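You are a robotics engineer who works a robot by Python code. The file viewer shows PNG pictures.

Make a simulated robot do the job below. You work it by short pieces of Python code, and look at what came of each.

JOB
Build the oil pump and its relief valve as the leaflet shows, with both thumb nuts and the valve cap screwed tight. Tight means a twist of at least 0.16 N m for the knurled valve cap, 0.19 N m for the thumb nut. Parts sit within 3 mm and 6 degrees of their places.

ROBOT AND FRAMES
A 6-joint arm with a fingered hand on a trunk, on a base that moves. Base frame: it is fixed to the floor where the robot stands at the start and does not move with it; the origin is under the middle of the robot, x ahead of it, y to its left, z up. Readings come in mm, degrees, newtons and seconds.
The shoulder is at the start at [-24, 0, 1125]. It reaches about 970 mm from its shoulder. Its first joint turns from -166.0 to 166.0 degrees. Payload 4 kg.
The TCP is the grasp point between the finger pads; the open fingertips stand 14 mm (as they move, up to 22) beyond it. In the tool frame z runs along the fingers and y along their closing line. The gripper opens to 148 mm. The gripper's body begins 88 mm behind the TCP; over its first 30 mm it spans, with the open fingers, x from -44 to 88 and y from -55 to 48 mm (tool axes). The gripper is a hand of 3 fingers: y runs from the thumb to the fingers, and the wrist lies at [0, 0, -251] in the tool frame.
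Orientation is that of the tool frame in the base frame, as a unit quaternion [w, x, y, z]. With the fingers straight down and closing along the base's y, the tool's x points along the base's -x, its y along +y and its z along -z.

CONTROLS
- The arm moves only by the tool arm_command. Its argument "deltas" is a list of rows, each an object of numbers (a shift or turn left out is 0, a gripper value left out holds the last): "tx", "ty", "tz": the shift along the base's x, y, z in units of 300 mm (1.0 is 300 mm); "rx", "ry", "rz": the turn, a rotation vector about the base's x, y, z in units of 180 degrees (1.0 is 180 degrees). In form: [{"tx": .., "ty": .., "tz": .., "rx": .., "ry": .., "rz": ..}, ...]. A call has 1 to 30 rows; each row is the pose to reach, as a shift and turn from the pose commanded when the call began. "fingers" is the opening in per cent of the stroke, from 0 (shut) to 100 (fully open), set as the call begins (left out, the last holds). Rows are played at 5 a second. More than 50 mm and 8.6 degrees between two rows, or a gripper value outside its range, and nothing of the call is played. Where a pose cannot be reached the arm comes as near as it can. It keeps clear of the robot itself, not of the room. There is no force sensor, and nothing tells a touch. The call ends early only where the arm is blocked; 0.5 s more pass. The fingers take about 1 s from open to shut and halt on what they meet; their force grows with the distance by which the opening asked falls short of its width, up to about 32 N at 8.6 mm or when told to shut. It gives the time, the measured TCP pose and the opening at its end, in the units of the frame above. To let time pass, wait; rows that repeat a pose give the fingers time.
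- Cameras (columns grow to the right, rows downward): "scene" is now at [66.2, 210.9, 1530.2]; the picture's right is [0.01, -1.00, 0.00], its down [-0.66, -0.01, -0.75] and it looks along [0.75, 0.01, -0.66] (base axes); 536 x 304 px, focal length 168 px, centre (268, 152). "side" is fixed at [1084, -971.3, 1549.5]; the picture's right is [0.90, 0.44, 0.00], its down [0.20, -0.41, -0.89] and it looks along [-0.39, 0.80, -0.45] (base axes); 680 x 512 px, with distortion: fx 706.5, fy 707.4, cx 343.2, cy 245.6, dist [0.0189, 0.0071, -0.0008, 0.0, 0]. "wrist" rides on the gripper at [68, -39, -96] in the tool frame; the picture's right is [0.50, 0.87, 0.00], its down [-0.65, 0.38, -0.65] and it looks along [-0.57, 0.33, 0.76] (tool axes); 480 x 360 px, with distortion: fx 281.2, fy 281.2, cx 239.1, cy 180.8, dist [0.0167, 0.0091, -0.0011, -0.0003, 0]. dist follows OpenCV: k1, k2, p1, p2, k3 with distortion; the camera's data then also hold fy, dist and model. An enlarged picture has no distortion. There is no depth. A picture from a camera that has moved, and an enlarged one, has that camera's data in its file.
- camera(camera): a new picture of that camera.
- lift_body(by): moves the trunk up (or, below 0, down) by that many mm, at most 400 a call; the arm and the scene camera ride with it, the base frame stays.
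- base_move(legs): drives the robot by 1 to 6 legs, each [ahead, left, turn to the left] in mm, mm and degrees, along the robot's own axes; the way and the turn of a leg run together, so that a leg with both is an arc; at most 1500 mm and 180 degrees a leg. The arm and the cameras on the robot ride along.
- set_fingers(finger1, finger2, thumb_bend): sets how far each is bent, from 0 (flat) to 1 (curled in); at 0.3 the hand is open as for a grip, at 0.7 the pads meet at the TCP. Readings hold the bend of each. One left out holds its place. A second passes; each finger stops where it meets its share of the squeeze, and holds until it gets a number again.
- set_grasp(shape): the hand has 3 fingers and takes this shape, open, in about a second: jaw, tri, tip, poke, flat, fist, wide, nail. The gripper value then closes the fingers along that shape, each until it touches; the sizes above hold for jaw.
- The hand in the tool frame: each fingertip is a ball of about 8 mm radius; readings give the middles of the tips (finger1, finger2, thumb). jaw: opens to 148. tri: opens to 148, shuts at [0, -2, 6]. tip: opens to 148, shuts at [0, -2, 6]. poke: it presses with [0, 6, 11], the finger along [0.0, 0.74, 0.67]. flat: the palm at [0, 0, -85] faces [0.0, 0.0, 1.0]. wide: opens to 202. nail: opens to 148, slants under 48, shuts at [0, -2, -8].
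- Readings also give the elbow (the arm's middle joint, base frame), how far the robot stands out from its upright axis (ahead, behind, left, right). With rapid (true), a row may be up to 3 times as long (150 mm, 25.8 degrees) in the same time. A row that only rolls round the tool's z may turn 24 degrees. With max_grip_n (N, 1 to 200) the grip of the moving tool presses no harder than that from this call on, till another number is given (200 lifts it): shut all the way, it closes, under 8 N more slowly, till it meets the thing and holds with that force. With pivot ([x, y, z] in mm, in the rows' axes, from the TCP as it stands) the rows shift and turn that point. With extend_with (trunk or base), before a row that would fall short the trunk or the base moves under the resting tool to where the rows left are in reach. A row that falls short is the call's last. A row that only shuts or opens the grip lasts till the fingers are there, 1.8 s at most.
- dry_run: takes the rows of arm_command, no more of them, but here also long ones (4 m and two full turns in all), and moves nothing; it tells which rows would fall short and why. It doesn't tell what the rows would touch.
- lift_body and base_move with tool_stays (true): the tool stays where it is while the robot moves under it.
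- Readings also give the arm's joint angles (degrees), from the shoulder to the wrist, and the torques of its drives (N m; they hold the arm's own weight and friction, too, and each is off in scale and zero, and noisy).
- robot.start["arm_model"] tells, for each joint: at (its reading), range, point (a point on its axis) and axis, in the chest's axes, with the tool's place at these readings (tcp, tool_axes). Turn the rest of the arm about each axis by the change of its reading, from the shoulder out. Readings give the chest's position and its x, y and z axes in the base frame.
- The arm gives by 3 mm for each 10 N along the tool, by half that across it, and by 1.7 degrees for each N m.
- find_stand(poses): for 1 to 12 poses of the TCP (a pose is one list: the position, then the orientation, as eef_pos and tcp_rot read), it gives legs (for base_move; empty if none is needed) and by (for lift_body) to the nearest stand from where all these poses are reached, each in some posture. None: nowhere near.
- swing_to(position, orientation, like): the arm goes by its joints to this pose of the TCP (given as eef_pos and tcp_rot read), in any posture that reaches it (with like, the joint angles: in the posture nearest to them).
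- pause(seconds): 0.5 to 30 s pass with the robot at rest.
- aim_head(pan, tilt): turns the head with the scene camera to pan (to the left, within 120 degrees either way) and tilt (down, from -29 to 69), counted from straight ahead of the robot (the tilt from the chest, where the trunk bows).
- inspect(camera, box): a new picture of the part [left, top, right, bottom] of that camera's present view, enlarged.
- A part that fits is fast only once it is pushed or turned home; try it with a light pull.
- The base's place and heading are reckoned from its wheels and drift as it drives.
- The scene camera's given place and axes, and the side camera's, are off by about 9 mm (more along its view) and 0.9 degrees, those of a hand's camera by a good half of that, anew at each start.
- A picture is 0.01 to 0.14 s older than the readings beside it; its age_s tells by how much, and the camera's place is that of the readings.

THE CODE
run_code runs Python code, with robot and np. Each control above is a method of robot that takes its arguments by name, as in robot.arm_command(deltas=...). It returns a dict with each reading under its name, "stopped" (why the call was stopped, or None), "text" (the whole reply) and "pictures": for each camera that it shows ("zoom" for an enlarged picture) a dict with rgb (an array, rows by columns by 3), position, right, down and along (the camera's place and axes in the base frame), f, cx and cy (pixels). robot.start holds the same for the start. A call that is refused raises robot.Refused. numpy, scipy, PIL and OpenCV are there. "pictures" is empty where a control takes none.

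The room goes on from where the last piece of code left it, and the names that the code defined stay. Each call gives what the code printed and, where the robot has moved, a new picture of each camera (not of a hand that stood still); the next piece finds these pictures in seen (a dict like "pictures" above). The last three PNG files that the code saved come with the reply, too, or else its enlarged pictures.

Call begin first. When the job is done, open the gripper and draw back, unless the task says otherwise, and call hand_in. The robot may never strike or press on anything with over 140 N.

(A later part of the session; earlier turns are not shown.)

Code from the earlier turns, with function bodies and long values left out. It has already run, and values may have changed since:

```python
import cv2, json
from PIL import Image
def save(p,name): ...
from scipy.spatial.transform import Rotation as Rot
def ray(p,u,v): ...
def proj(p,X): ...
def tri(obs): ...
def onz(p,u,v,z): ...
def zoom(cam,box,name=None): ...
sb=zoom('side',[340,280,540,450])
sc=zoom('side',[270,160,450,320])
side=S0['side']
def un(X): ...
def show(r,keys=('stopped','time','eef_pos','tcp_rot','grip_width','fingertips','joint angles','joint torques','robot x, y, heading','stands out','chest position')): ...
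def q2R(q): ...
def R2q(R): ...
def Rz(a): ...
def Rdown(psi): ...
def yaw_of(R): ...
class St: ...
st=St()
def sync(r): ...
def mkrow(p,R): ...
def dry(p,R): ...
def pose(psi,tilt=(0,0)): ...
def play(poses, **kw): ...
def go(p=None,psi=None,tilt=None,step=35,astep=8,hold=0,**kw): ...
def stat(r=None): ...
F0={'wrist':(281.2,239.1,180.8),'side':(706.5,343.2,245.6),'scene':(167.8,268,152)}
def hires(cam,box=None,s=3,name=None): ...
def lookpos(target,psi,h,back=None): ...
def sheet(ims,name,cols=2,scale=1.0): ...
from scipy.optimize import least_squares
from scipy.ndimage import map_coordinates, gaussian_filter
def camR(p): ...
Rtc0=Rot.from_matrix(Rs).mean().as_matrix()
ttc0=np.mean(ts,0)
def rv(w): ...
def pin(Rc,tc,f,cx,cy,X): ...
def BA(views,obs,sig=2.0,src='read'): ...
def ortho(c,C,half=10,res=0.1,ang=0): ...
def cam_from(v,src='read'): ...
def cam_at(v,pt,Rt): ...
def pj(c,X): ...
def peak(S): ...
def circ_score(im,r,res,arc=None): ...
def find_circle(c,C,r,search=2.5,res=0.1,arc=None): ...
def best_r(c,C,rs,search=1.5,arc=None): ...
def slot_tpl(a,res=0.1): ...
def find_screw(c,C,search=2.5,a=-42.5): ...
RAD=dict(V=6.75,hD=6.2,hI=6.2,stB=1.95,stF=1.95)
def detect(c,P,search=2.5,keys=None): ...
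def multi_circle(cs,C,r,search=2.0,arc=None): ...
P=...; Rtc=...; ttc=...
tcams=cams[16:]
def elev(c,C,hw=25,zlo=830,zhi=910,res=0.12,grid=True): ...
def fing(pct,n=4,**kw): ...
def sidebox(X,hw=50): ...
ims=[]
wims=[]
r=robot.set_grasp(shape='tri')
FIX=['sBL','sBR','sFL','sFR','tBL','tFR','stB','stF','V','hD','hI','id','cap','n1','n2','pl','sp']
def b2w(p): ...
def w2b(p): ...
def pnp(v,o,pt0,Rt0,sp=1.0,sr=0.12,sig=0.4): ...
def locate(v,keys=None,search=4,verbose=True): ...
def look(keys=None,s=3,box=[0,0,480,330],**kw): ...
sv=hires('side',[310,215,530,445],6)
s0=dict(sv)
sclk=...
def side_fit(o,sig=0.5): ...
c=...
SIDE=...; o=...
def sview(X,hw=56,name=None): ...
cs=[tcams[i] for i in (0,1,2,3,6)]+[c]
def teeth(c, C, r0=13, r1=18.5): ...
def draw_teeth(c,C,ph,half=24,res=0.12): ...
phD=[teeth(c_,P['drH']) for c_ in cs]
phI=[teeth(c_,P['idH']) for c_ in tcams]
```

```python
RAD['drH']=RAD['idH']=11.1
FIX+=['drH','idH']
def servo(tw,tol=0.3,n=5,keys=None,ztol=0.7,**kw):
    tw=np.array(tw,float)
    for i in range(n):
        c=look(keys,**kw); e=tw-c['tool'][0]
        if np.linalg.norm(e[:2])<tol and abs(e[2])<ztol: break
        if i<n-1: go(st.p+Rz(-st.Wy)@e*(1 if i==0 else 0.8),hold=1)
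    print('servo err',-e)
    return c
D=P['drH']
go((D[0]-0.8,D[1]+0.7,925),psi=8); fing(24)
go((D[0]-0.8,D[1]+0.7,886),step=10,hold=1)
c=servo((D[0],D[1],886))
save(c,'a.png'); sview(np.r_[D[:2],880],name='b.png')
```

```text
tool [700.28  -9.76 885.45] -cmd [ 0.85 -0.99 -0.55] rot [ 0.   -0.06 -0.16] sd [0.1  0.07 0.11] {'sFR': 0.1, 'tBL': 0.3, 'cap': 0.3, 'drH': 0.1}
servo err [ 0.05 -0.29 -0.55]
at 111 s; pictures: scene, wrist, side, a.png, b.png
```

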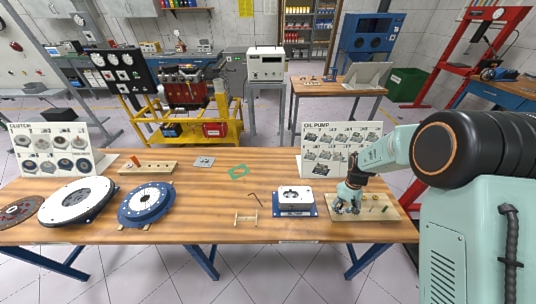

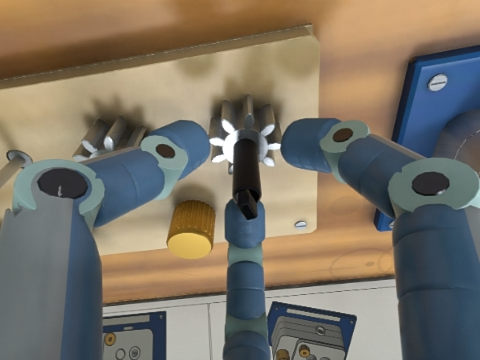

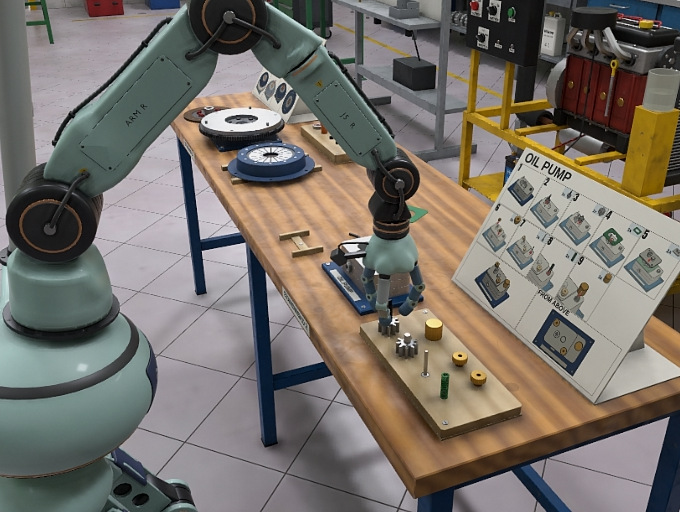

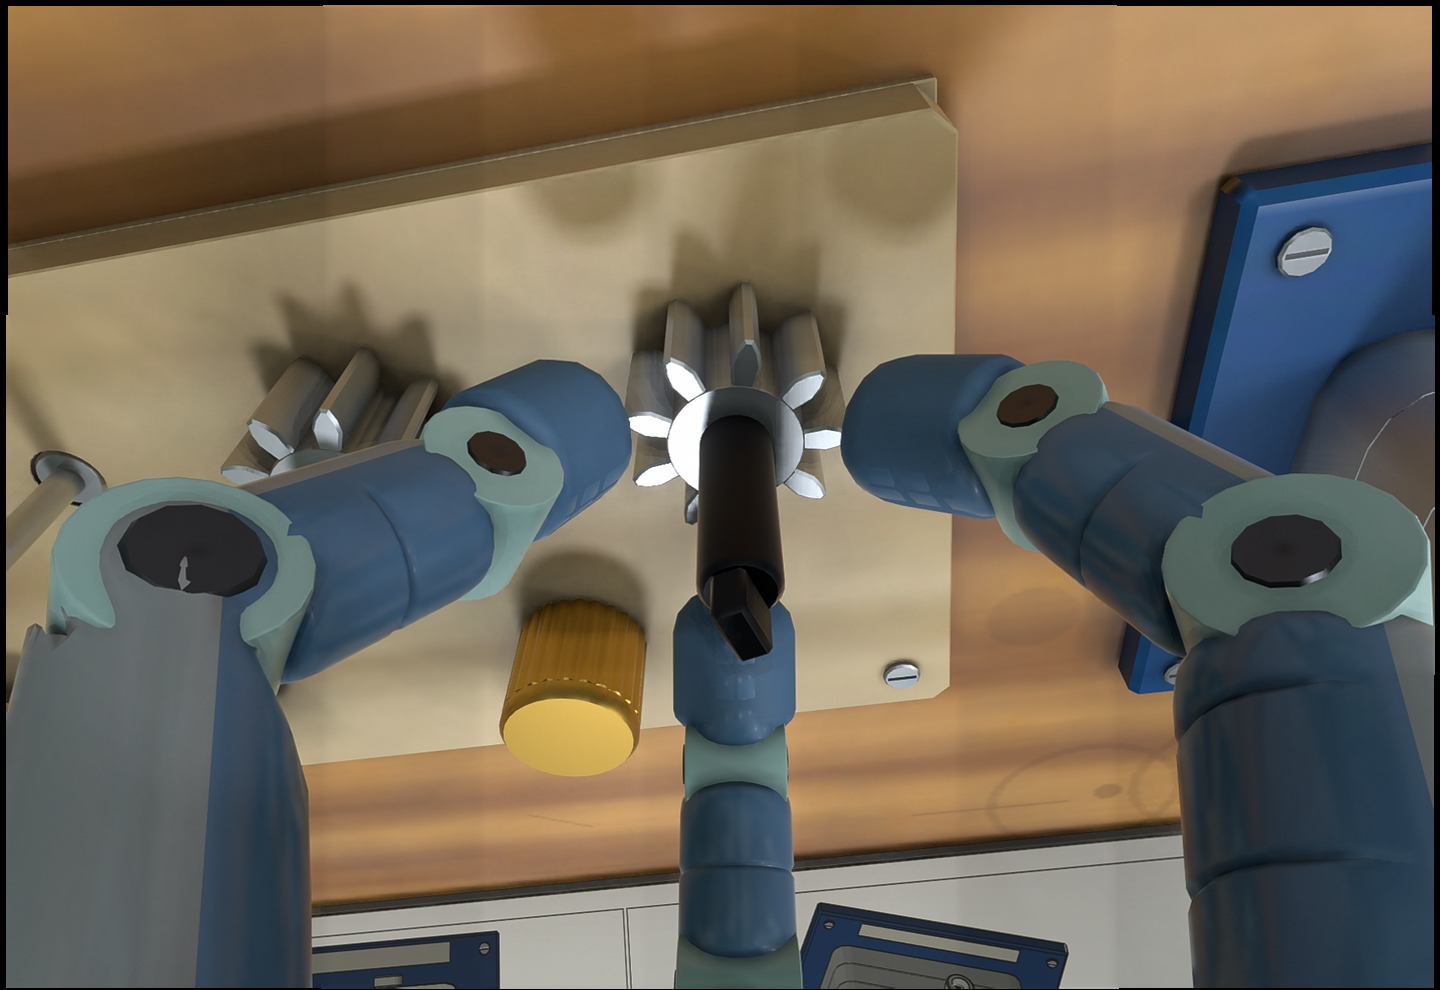

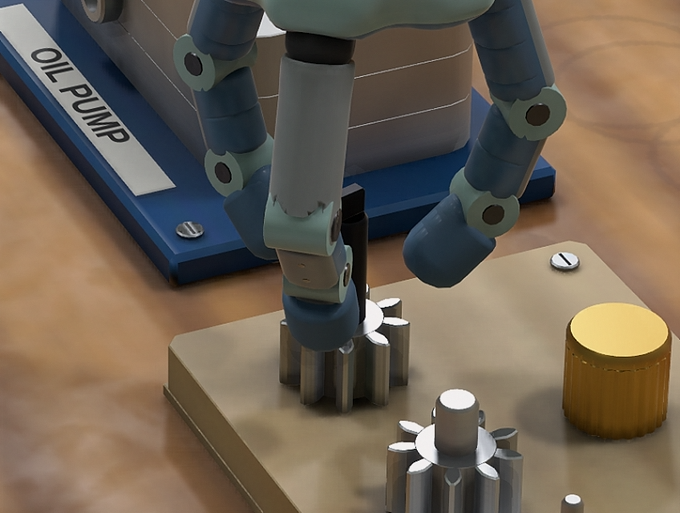

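```python
r=fing(0,n=5,max_grip_n=15); stat()
FIX.remove('drH')
c=look()
X,s=find_circle(c,P['drH'],11.1); print('hub',X-P['drH'],s,'teeth',teeth(c,X))
pt,Rt=c['tool']; hub_t=Rt.T@(X-pt); print(hub_t)
go(st.p+[0,0,8],step=2); stat()
go(st.p+[0,0,20],step=4); stat()
go(st.p+[0,0,20],step=10,hold=1); stat()
c=look(); pt,Rt=c['tool']
X0=pt+Rt@hub_t; X,s=find_circle(c,X0,11.1); print('hub moved',X-X0,s,'teeth',teeth(c,X))
sv1=sview(X,name='b.png')
sheet([elev(sv1,X0,25,X0[2]-50,X0[2]+50),elev(c,X0,25,X0[2]-50,X0[2]+50)],'a.png',2)
```

```text
t 113.2 cmd [699.43  -8.77 886.  ] psi 8.0 err [ 0.27 -1.03 -0.8 ] rot [ 0.    0.   -0.09] w 6.9 
   j [10.2, 31.8, 0.0, 104.1, 2.2, 36.6, -63.1] tq [0.38, -20.09, 0.0, -5.26, 0.06, 0.07, 0.03] 
   tips [[9.9, 5.4, 6.4], [-8.3, 5.7, 6.6], [-0.7, -9.5, 5.6]]
tool [700.4  -10.03 885.26] -cmd [ 0.98 -1.26 -0.74] rot [ 0.   -0.07 -0.13] sd [0.2  0.11 0.13] {'sFR': 0.1, 'tBL': 0.3, 'cap': 0.1}
hub [-0.43  0.36  0.  ] 1.0320812 teeth 13.68973500316909
[ 0.51  1.   24.8 ]
t 114.5 cmd [699.43  -8.77 894.  ] psi 8.0 err [ 0.57 -0.43  0.3 ] rot [ 0.01 -0.11 -0.09] w 6.6 
   j [10.2, 31.0, 0.0, 104.0, 2.1, 37.6, -62.9] tq [0.55, -20.08, 0.02, -5.45, 0.12, 0.14, 0.0] 
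   tips [[9.9, 5.4, 6.4], [-8.3, 5.7, 6.6], [-0.7, -9.5, 5.6]]
t 116.0 cmd [699.43  -8.77 914.  ] psi 8.0 err [ 0.57 -0.43 -1.4 ] rot [ 0.    0.   -0.09] w 6.6 
   j [10.3, 28.8, 0.0, 103.9, 2.1, 39.8, -63.0] tq [0.31, -19.41, 0.1, -5.82, 0.03, 0.03, 0.02] 
   tips [[9.6, 5.3, 4.9], [-9.0, 5.5, 6.3], [-0.7, -9.5, 5.6]]
t 116.8 cmd [699.43  -8.77 934.  ] psi 8.0 err [ 0.87 -1.03  0.  ] rot [ 0.01 -0.11 -0.09] w 6.6 
   j [10.3, 26.7, 0.0, 103.5, 2.0, 42.3, -62.9] tq [0.35, -19.15, 0.0, -5.97, 0.0, 0.1, 0.05] 
   tips [[9.6, 5.3, 4.9], [-9.0, 5.5, 6.3], [-0.7, -9.5, 5.6]]
tool [699.93 -10.34 932.72] -cmd [ 0.5  -1.58 -1.28] rot [ 0.   -0.15 -0.16] sd [0.09 0.1  0.07] {'sFR': 0.2, 'V': 0.2, 'id': 0.1, 'n2': 0.3, 'pl': 0.2, 'idH': 0.2}
hub moved [-0.18  0.19  0.  ] 1.3448274 teeth 5.705898402885652
at 117 s; pictures: scene, wrist, side, b.png, a.png
```

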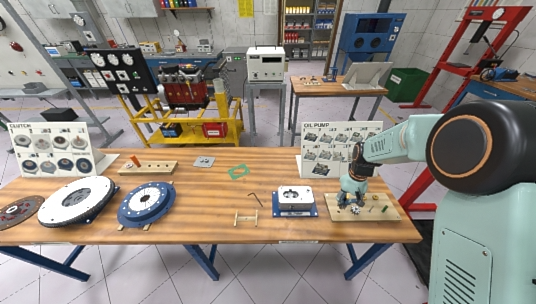

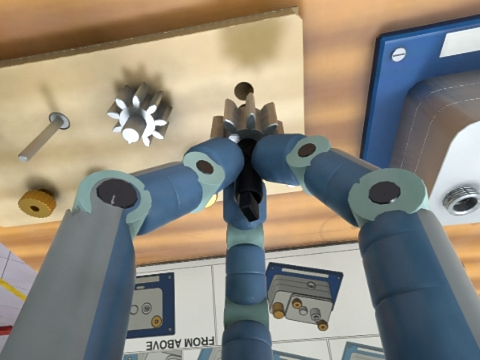

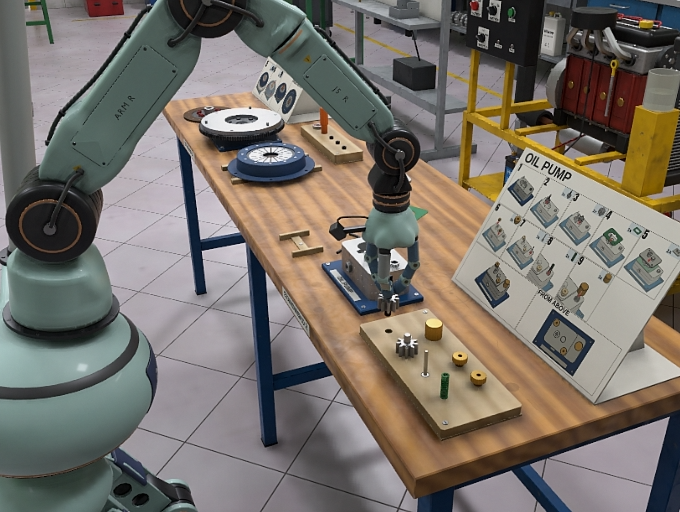

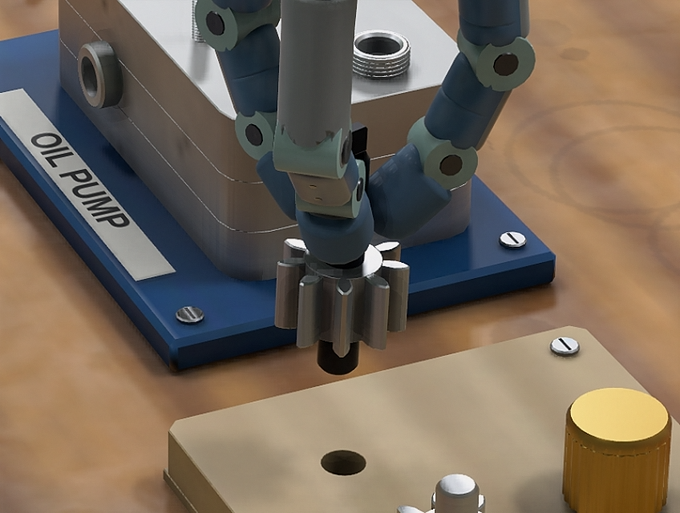

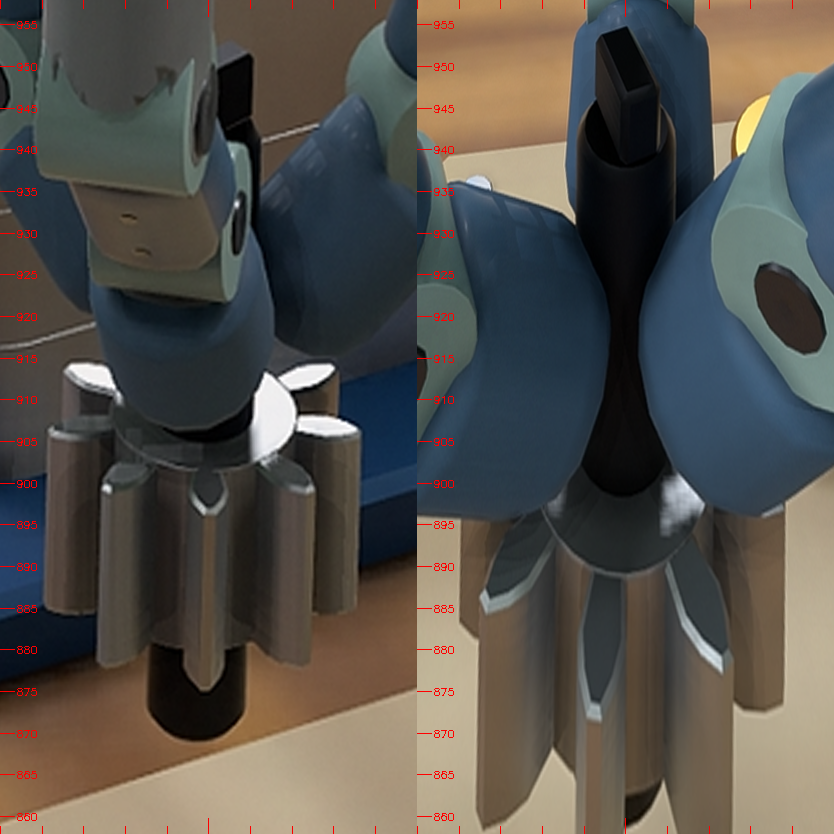

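```python
def sym_edge(c,C,z0,z1,w,search=3,dirz=None):
    res=0.05; hw=w+search+1
    im=elev(c,C,hw,z0,z1,res,grid=False).astype(np.float32)
    pr=im.mean(0); g=np.linalg.norm(np.gradient(gaussian_filter(pr,(3,0)),axis=0),axis=1)**0.5
    a=np.arange(len(g))*res-hw; xs=np.arange(-search,search,0.02)
    best=None
    for ww in np.arange(w-0.4,w+0.41,0.05):
        S=np.interp(xs-ww,a,g)*np.interp(xs+ww,a,g); i=S.argmax()
        if best is None or S[i]>best[0]: best=(S[i],xs[i],ww)
    d=np.array(C)-c['position']; d[2]=0; d/=np.linalg.norm(d); e=np.array([d[1],-d[0],0])
    return round(float(best[1]),2),round(float(best[2]),2),e
go((D[0],D[1],990))
H=P['hD']
go((H[0]-0.7,H[1]+1,990),psi=-4,hold=1)
go((H[0]-0.7,H[1]+1,960),step=10,hold=1); stat()
c=look(); pt,Rt=c['tool']; X0=pt+Rt@hub_t; print(X0)
sv1=sview(np.r_[H[:2],915],name='b.png')
C=np.r_[H[:2],X0[2]]
print('side low',sym_edge(sv1,C,X0[2]-36,X0[2]-33,5.9))
print('side hub',sym_edge(sv1,C,X0[2]-1,X0[2]+1,11.1))
print('wr up',sym_edge(c,C,X0[2]+28,X0[2]+33,5.9))
sheet([elev(sv1,C,25,X0[2]-50,X0[2]+50),elev(c,C,25,X0[2]-50,X0[2]+50),ortho(c,C,25,0.12)],'a.png',3)
save(c,'c.png')
```

```text
t 120.9 cmd [574.49 189.08 960.  ] psi -4.0 err [-0.39 -1.38  0.5 ] rot [0.12 0.11 0.1 ] w 6.5 
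   j [-14.4, 32.9, 0.0, 86.5, -2.3, 53.3, -23.7] tq [-0.42, -22.3, 0.12, -6.74, 0.06, 0.1, -0.02] 
   tips [[10.0, 6.8, 5.3], [-9.2, 5.6, 6.1], [0.4, -10.3, 4.5]]
tool [574.66 188.22 959.47] -cmd [ 0.17 -0.86 -0.53] rot [ 0.03 -0.    0.  ] sd [0.1  0.09 0.12] {'sBL': 0.2, 'sFR': 0.1, 'tBL': 0.2, 'stF': 0.1, 'hD': 0.1, 'hI': 0.2}
[574.23 189.26 934.67]
side low (-1.64, 5.8, array([0.92, 0.39, 0.  ]))
side hub (-0.76, 11.15, array([0.92, 0.39, 0.  ]))
wr up (-2.5, 6.3, array([ 0.47, -0.89,  0.  ]))
at 121 s; pictures: scene, wrist, side, b.png, a.png, c.png
```

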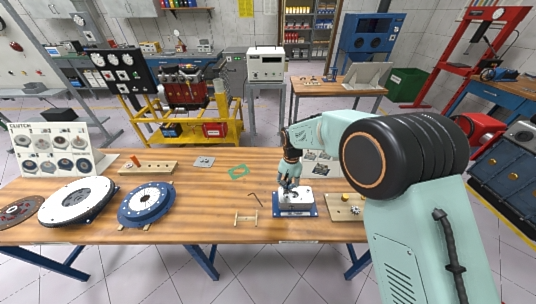

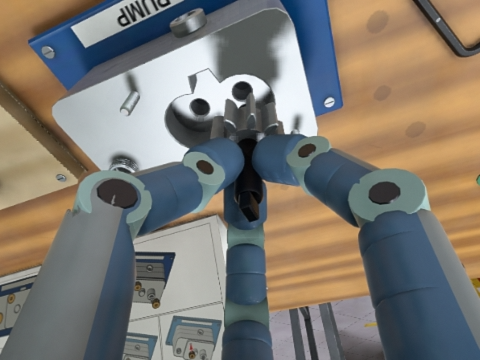

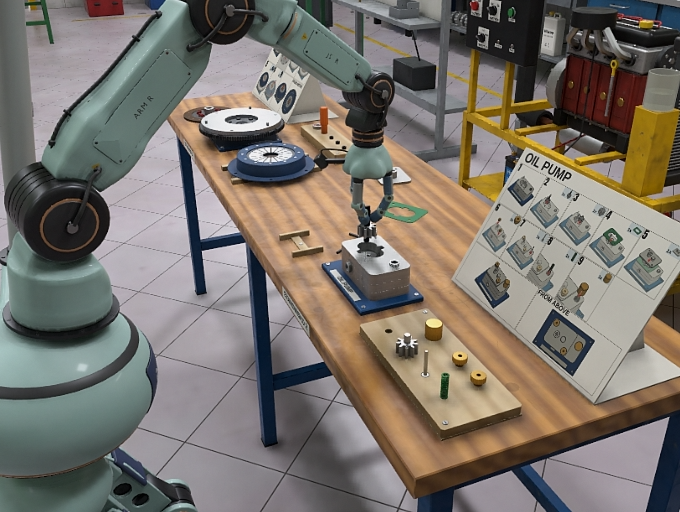

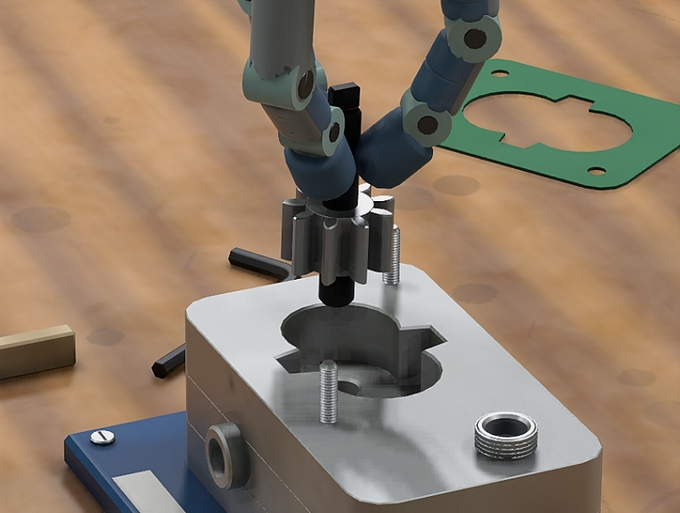

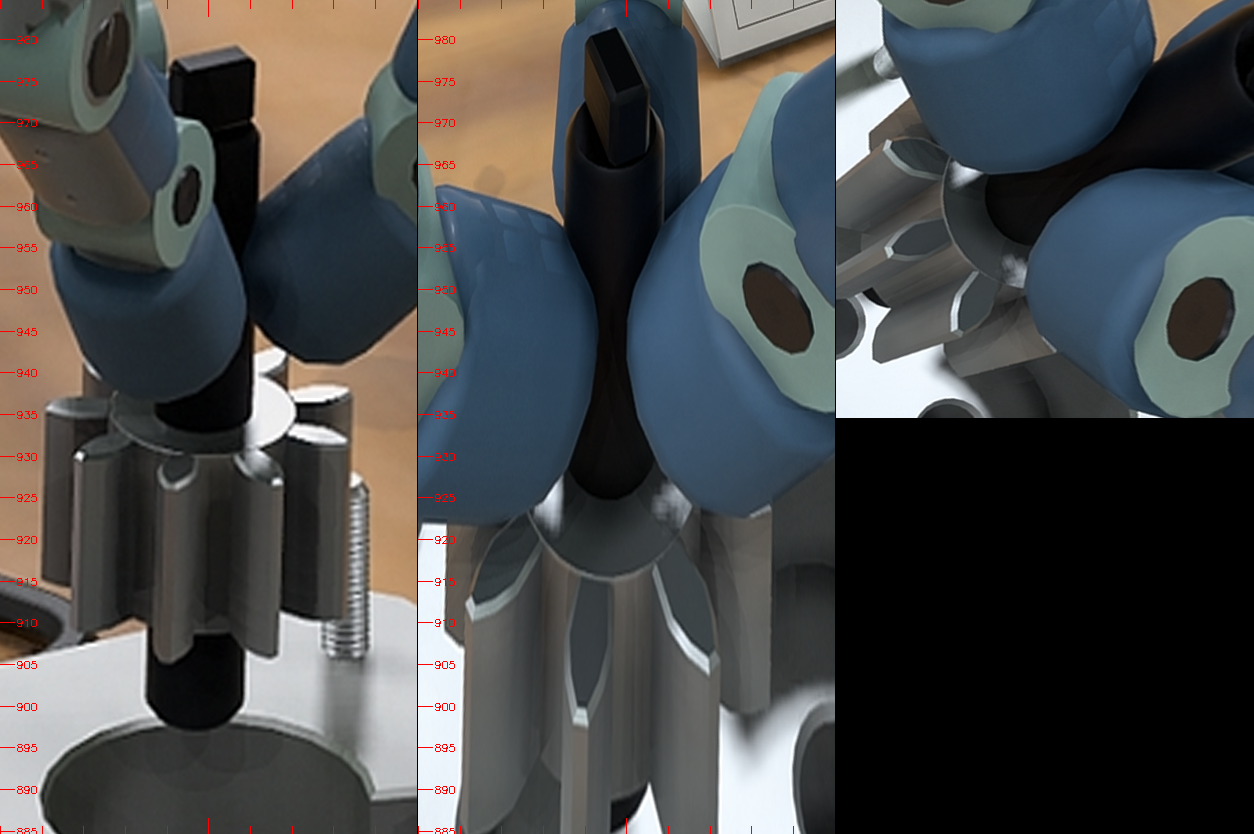

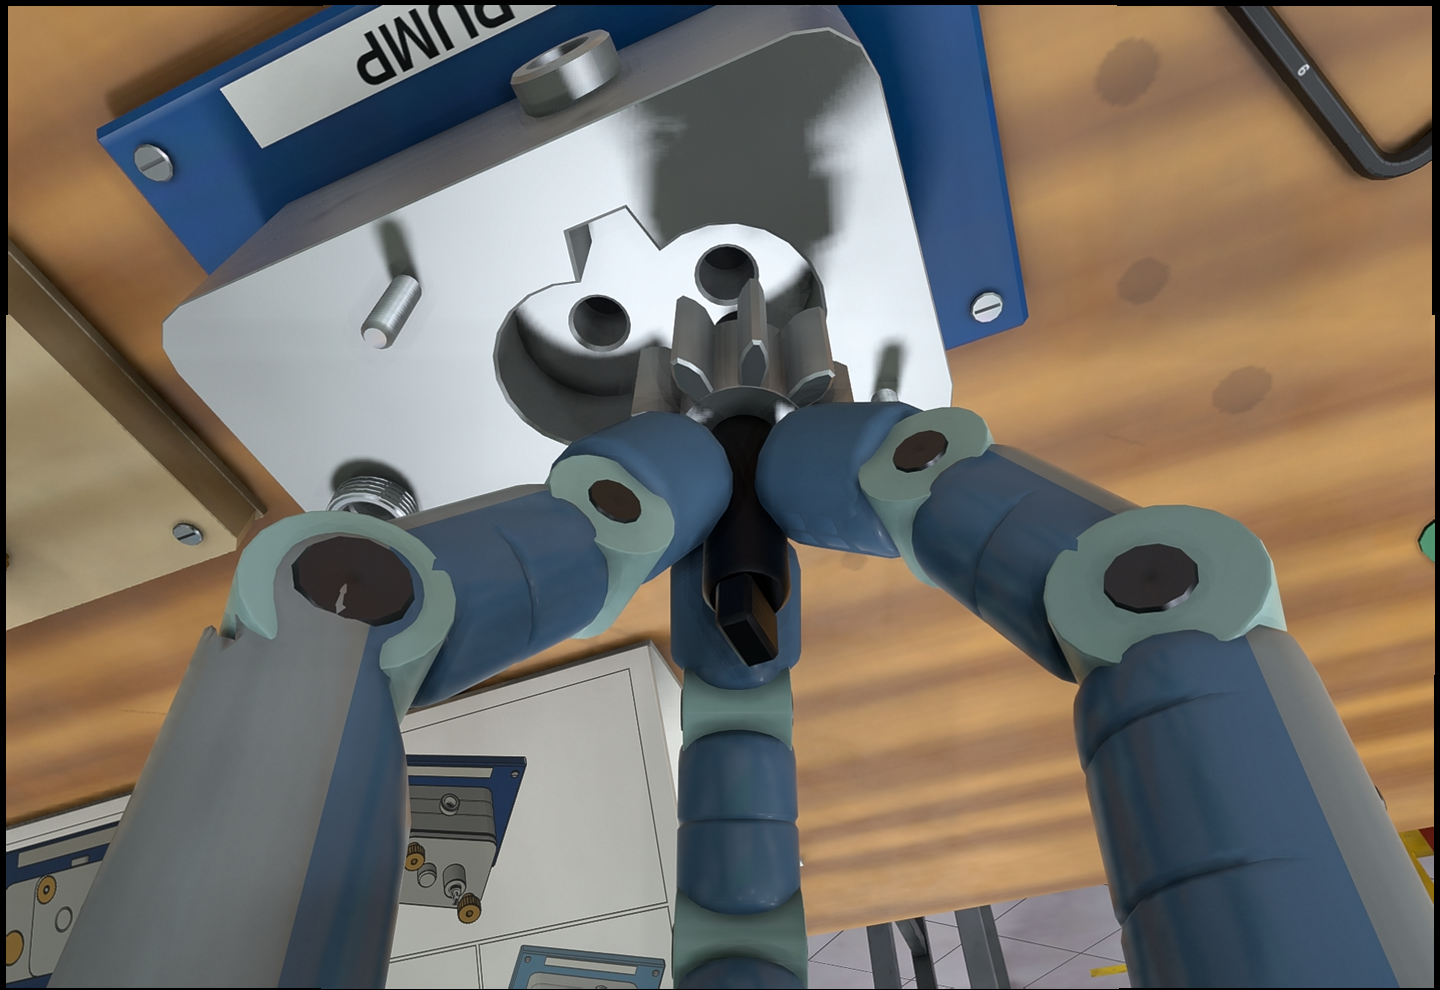

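```python
go(st.p+[0.8,-1.33,-8],psi=-7,tilt=(-0.16,-1.83),step=4,hold=1); stat()
c=look(); pt,Rt=c['tool']; zh=pt[2]-24.8
sv1=sview(np.r_[H[:2],905],name='b.png')
C=np.r_[H[:2],zh]
print('side low',sym_edge(sv1,C,zh-34,zh-31,5.9))
print('side hub',sym_edge(sv1,C,zh-1,zh+1,11.1))
print('wr up',sym_edge(c,C,zh+32,zh+35,5.9))
sheet([elev(sv1,C,25,zh-50,zh+50),elev(c,C,25,zh-50,zh+50)],'a.png',2)
```

```text
t 122.2 cmd [575.29 187.75 952.  ] psi -7.0 err [ 0.41 -2.05  0.1 ] rot [ 0.05 -0.    0.12] w 6.5 
   j [-15.0, 33.0, 0.0, 87.8, -4.6, 51.1, -18.6] tq [-0.52, -22.18, -0.03, -6.65, 0.01, 0.03, 0.01] 
   tips [[10.0, 6.8, 5.3], [-9.2, 5.6, 6.1], [0.4, -10.3, 4.5]]
tool [575.48 186.84 951.32] -cmd [ 0.19 -0.9  -0.68] rot [ 0.05 -0.05  0.05] sd [0.1  0.08 0.11] {'sBL': 0.1, 'sFR': 0.1, 'tBL': 0.1, 'stF': 0.0, 'hD': 0.1, 'hI': 0.1}
side low (0.4, 5.75, array([0.92, 0.39, 0.  ]))
side hub (0.2, 11.25, array([0.92, 0.39, 0.  ]))
wr up (-1.56, 5.75, array([ 0.42, -0.91,  0.  ]))
at 122 s; pictures: scene, wrist, side, b.png, a.png
```

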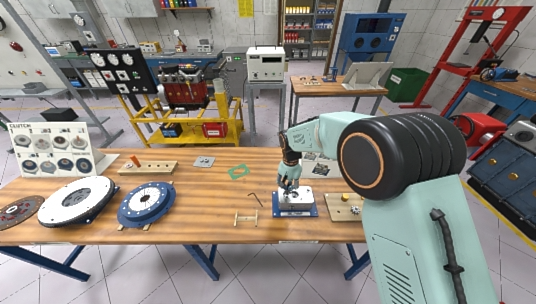

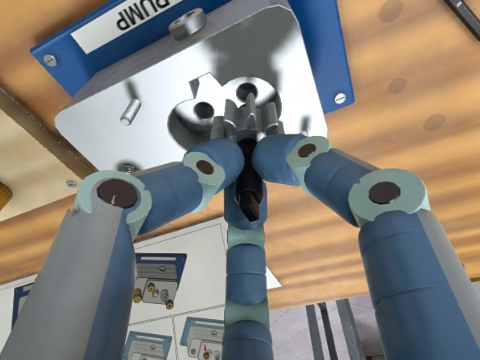

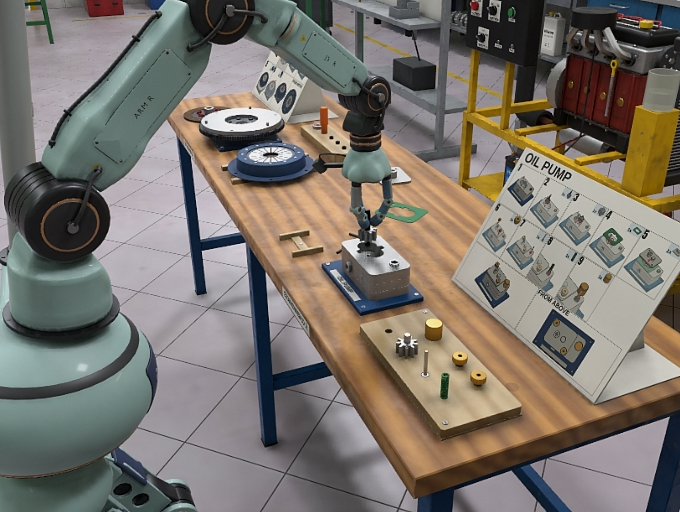

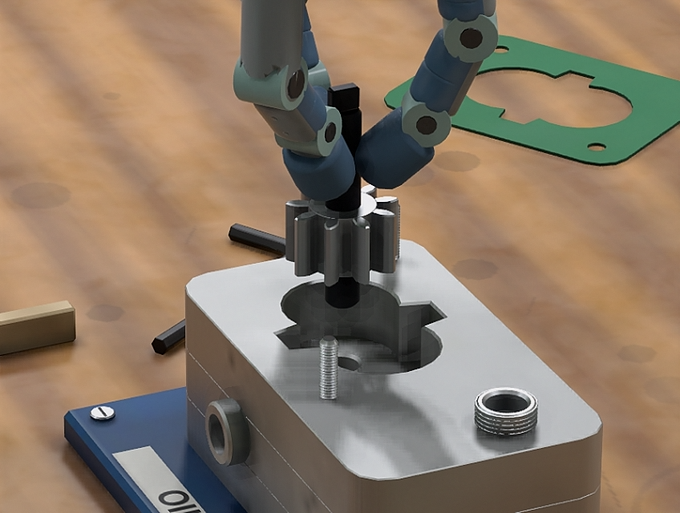

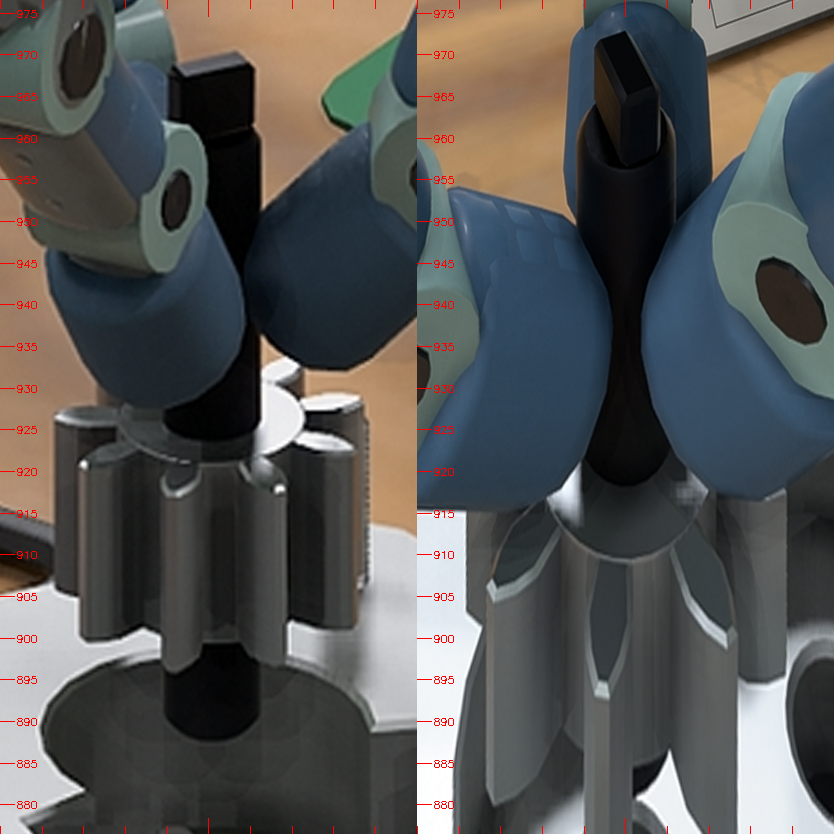

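```python
def ref_patch(box): 
    st.box=box; st.ref=np.asarray(zoom('wrist',box)['rgb']).copy(); return st.ref
def slip(sub=None):
    im=np.asarray(zoom('wrist',st.box)['rgb']); h,w=im.shape[:2]
    l,t,r_,b=sub or st.sub
    S=cv2.matchTemplate(im,st.ref[t:b,l:r_],cv2.TM_CCOEFF_NORMED); i,j,s=peak(S)
    return np.array([i-l,j-t,s])
def brief():
    r=st.r; print('z cmd %.1f'%st.p[2],'err',np.array(r['eef_pos'])-st.p,'tq',r['joint torques'],'w',r['grip_width'],end=' ')
ref_patch([208,165,288,225]); st.sub=(170,130,320,340)
go(st.p+[-0.2,-0.1,-13],step=3,hold=1); brief(); print(slip())
c=look()
for dz in [3,3,4,4,3,3]:
    go(st.p+[0,0,-dz],step=1.5); brief(); s=slip(); print(s)
    if np.abs(s[:2]).max()>25 or st.r['eef_pos'][2]-st.p[2]>2.5: print('halt'); break
c=look(); save(c,'a.png'); sview(np.r_[H[:2],895],name='b.png')
```

```text
z cmd 939.0 err [ 0.21  0.05 -0.7 ] tq [-0.43, -22.34, 0.31, -6.4, 0.01, -0.04, 0.01] w 6.6 [ 0.21 -0.18  1.  ]
tool [575.58 187.18 937.9 ] -cmd [ 0.49 -0.47 -1.1 ] rot [ 0.02 -0.05  0.03] sd [0.1  0.07 0.11] {'sBL': 0.2, 'sFR': 0.1, 'tBL': 0.2, 'stF': 0.1, 'hI': 0.2}
z cmd 936.0 err [ 1.11 -0.85 -1.2 ] tq [-0.51, -22.27, 0.03, -6.46, 0.03, 0.03, 0.02] w 6.6 [ 0.17 -0.15  1.  ]
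z cmd 933.0 err [ 0.61 -1.95 -1.5 ] tq [-0.67, -21.99, 0.11, -6.59, -0.04, -0.05, 0.06] w 6.9 [0.97 0.2  0.99]
z cmd 929.0 err [-0.39 -0.55 -0.7 ] tq [-0.32, -22.31, 0.23, -6.26, -0.03, -0.08, 0.02] w 6.7 [-2.15 -0.96  0.99]
z cmd 925.0 err [ 1.11 -1.55 -1.4 ] tq [-0.58, -22.59, 0.15, -6.49, -0.08, -0.07, 0.03] w 7.0 [-2.05  0.38  0.99]
z cmd 922.0 err [ 1.51 -1.05 -1.1 ] tq [-0.58, -22.72, 0.08, -6.62, 0.0, -0.1, 0.03] w 7.0 [-5.06 -0.11  0.99]
z cmd 919.0 err [ 1.61 -1.95 -1.1 ] tq [-0.43, -22.63, 0.06, -6.31, 0.04, -0.05, 0.03] w 6.6 [-6.35 -1.66  0.98]
tool [575.75 186.67 918.1 ] -cmd [ 0.66 -0.98 -0.9 ] rot [ 0.01 -0.02  0.05] sd [0.09 0.06 0.09] {'sBL': 0.1, 'sFR': 0.2, 'tBL': 0.2, 'stF': 0.2, 'hI': 0.6}
at 130 s; pictures: scene, wrist, side, a.png, b.png
```

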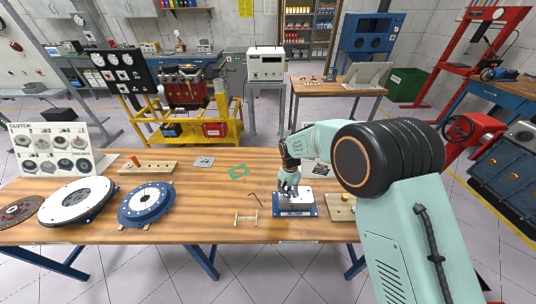

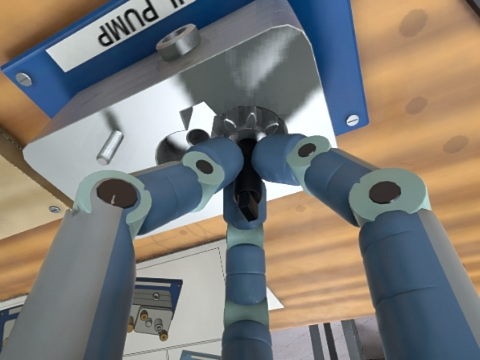

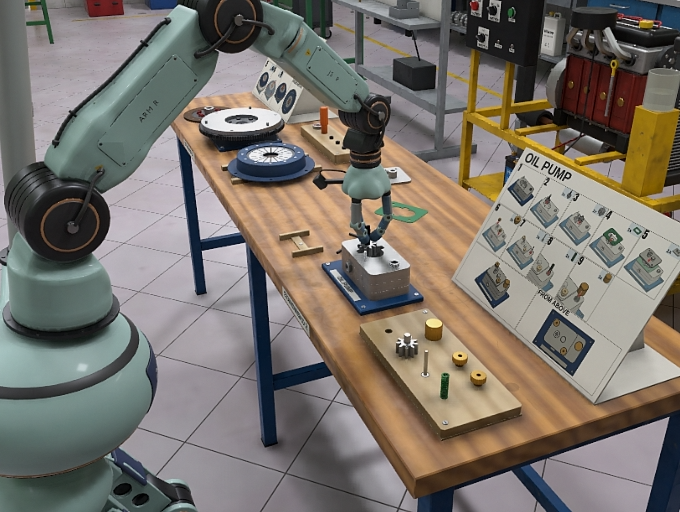

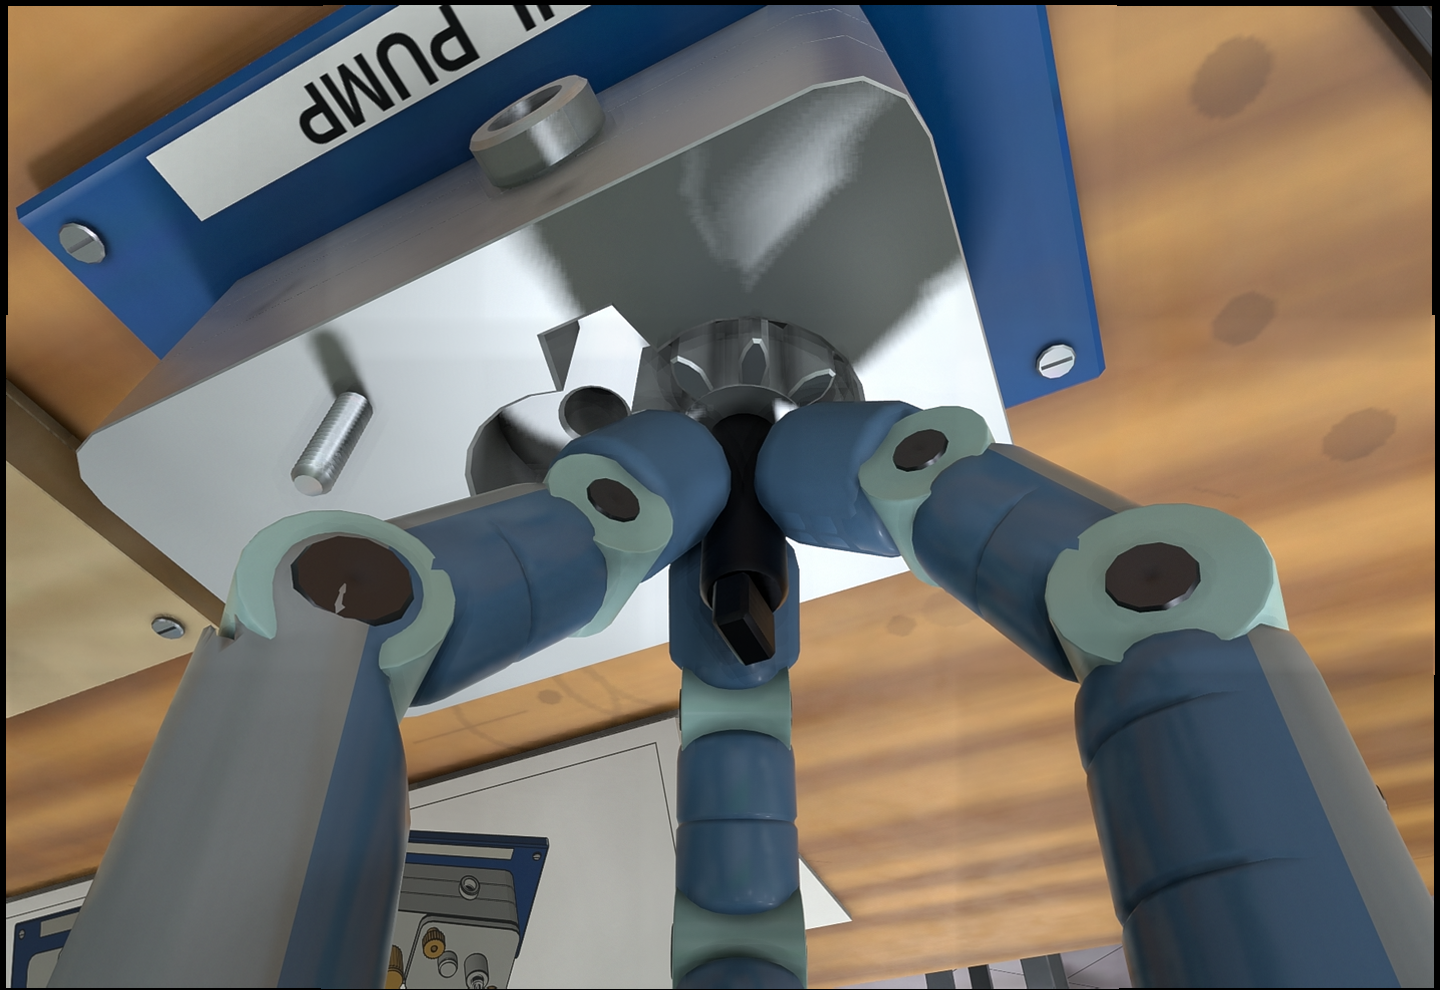

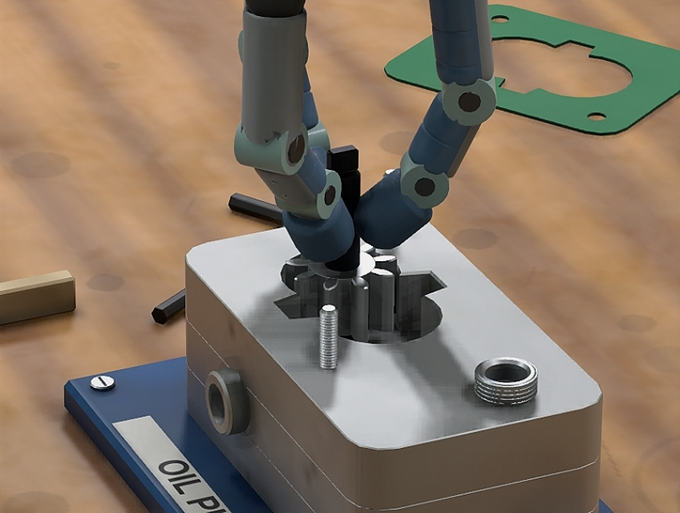

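```python
for dz in [3,1.5,1.5,1]:
    go(st.p+[0,0,-dz],step=1.5); brief(); s=slip(); print(s)
c=look()
fing(20); go(st.p+[0,0,30],step=8); go(st.p+[-30,-15,20],tilt=(0,0),hold=1)
FIX.remove('hD')
c=look(); sv1=sview(np.r_[H[:2],895],name='b.png')
X,e=multi_circle([c,sv1],np.r_[H[:2],888.3],11.1); print(X,e,'teeth',teeth(c,X),teeth(sv1,X))
save(draw_teeth(c,X,teeth(c,X),45),'a.png')
```

```text
z cmd 916.0 err [ 1.11 -2.05 -0.1 ] tq [-0.36, -22.6, 0.24, -6.2, -0.1, 0.02, 0.0] w 6.6 [-8.75 -0.83  0.96]
z cmd 914.5 err [ 2.81 -1.35 -0.5 ] tq [-0.3, -22.52, 0.25, -5.95, -0.11, 0.04, 0.02] w 6.7 [-5.45  0.86  0.96]
z cmd 913.0 err [ 2.41 -1.15  0.6 ] tq [0.07, -20.81, 0.11, -5.41, -0.23, 0.12, 0.07] w 6.2 [-1.27  0.23  0.98]
z cmd 912.0 err [ 0.41 -1.25 -0.2 ] tq [-0.24, -18.91, 0.39, -4.44, -0.1, 0.09, 0.04] w 6.0 [2.51 2.92 0.98]
tool [575.76 186.67 912.86] -cmd [ 0.67 -0.98  0.86] rot [ 0.05 -0.06  0.02] sd [0.09 0.1  0.09] {'sBL': 0.0, 'sFR': 0.1, 'tBL': 0.0, 'stB': 0.1, 'hI': 0.2}
tool [545.46 172.22 961.11] -cmd [ 0.37 -0.43 -0.89] rot [-0.02 -0.1   0.05] sd [0.23 0.3  0.25] {'sFR': 0.0, 'stB': 0.1}
[575.49 187.95 888.57] [0.03 0.03] teeth 38.822516759197434 38.63257162600453
Traceback (most recent call last):
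  File "code29", line 9, in <module>
    save(draw_teeth(c,X,teeth(c,X),45),'a.png')
    ~~~~^^^^^^^^^^^^^^^^^^^^^^^^^^^^^^^^^^^^^^^
  File "code1", line 7, in save
    Image.fromarray(np.asarray(p['rgb']).astype(np.uint8)).save(name)
                               ~^^^^^^^
IndexError: only integers, slices (`:`), ellipsis (`...`), numpy.newaxis (`None`) and integer or boolean arrays are valid indices
at 137 s; pictures: scene, wrist, side, b.png
```

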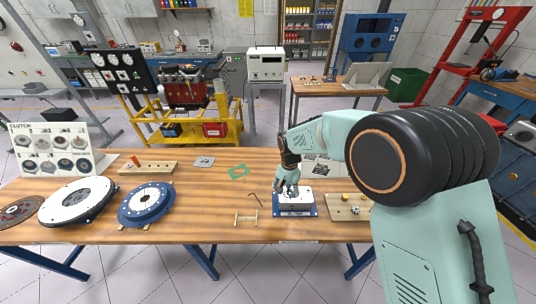

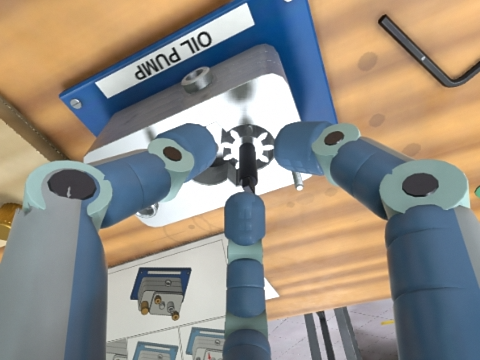

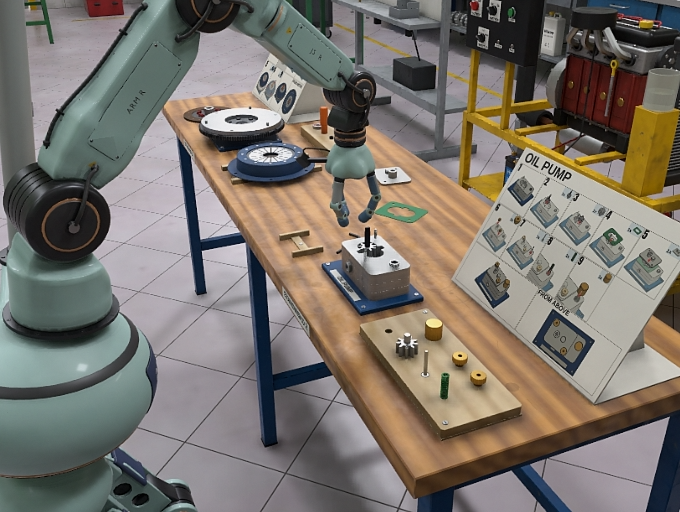

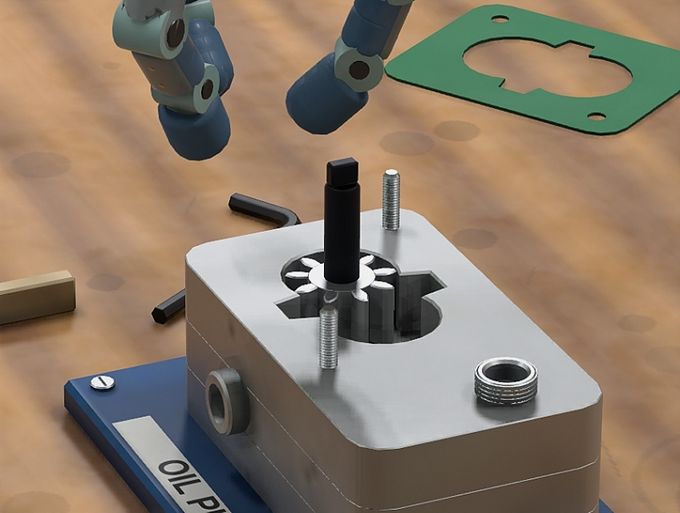

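```python
def save(p,name):
    Image.fromarray(np.asarray(p['rgb'] if isinstance(p,dict) else p).astype(np.uint8)).save(name)
GT=np.array([0.3,0.8,0])
def grip_target(X,z,psi):
    return np.r_[X[:2],z]-Rdown(psi)@GT
BIAS=np.array([0.6,-0.9,-0.7])
go(st.p+[0,0,15])
I=P['idH']; T=grip_target(I,876.5,59)
go(np.r_[T[:2],975]-BIAS,psi=59); fing(18)
go(T-BIAS+[0,0,25],step=15)
go(T-BIAS,step=6,hold=1)
c=servo(T); print(teeth(c,I))
save(c,'a.png'); sview(np.r_[I[:2],870],name='b.png')
```

```text
tool [752.69 -57.51 876.5 ] -cmd [ 0.76 -1.37 -0.7 ] rot [ 0.05 -0.08 -0.13] sd [0.04 0.05 0.08] {'sBR': 0.2, 'id': 0.1, 'cap': 0.4, 'n1': 0.1, 'pl': 0.1, 'idH': 0.0}
tool [752.35 -56.4  876.37] -cmd [ 0.58 -0.73 -0.84] rot [ 0.04 -0.08 -0.11] sd [0.04 0.05 0.07] {'sBR': 0.2, 'id': 0.1, 'cap': 0.5, 'n1': 0.1, 'pl': 0.1, 'idH': 0.0}
tool [752.46 -56.74 876.46] -cmd [ 0.54 -0.56 -0.85] rot [ 0.06 -0.07 -0.12] sd [0.04 0.05 0.07] {'sBR': 0.2, 'id': 0.1, 'cap': 0.4, 'n1': 0.2, 'pl': 0.1, 'idH': 0.0}
tool [752.45 -56.7  876.45] -cmd [ 0.48 -0.28 -0.89] rot [ 0.05 -0.08 -0.12] sd [0.04 0.05 0.07] {'sBR': 0.2, 'id': 0.1, 'cap': 0.4, 'n1': 0.1, 'pl': 0.1, 'idH': 0.0}
tool [753.27 -57.49 876.48] -cmd [ 1.24 -0.79 -0.89] rot [ 0.07 -0.11 -0.14] sd [0.04 0.06 0.08] {'sBR': 0.2, 'id': 0.1, 'cap': 0.3, 'pl': 0.1, 'idH': 0.0}
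servo err [ 0.74 -0.45 -0.02]
6.650440146123324
at 146 s; pictures: scene, wrist, side, a.png, b.png
```

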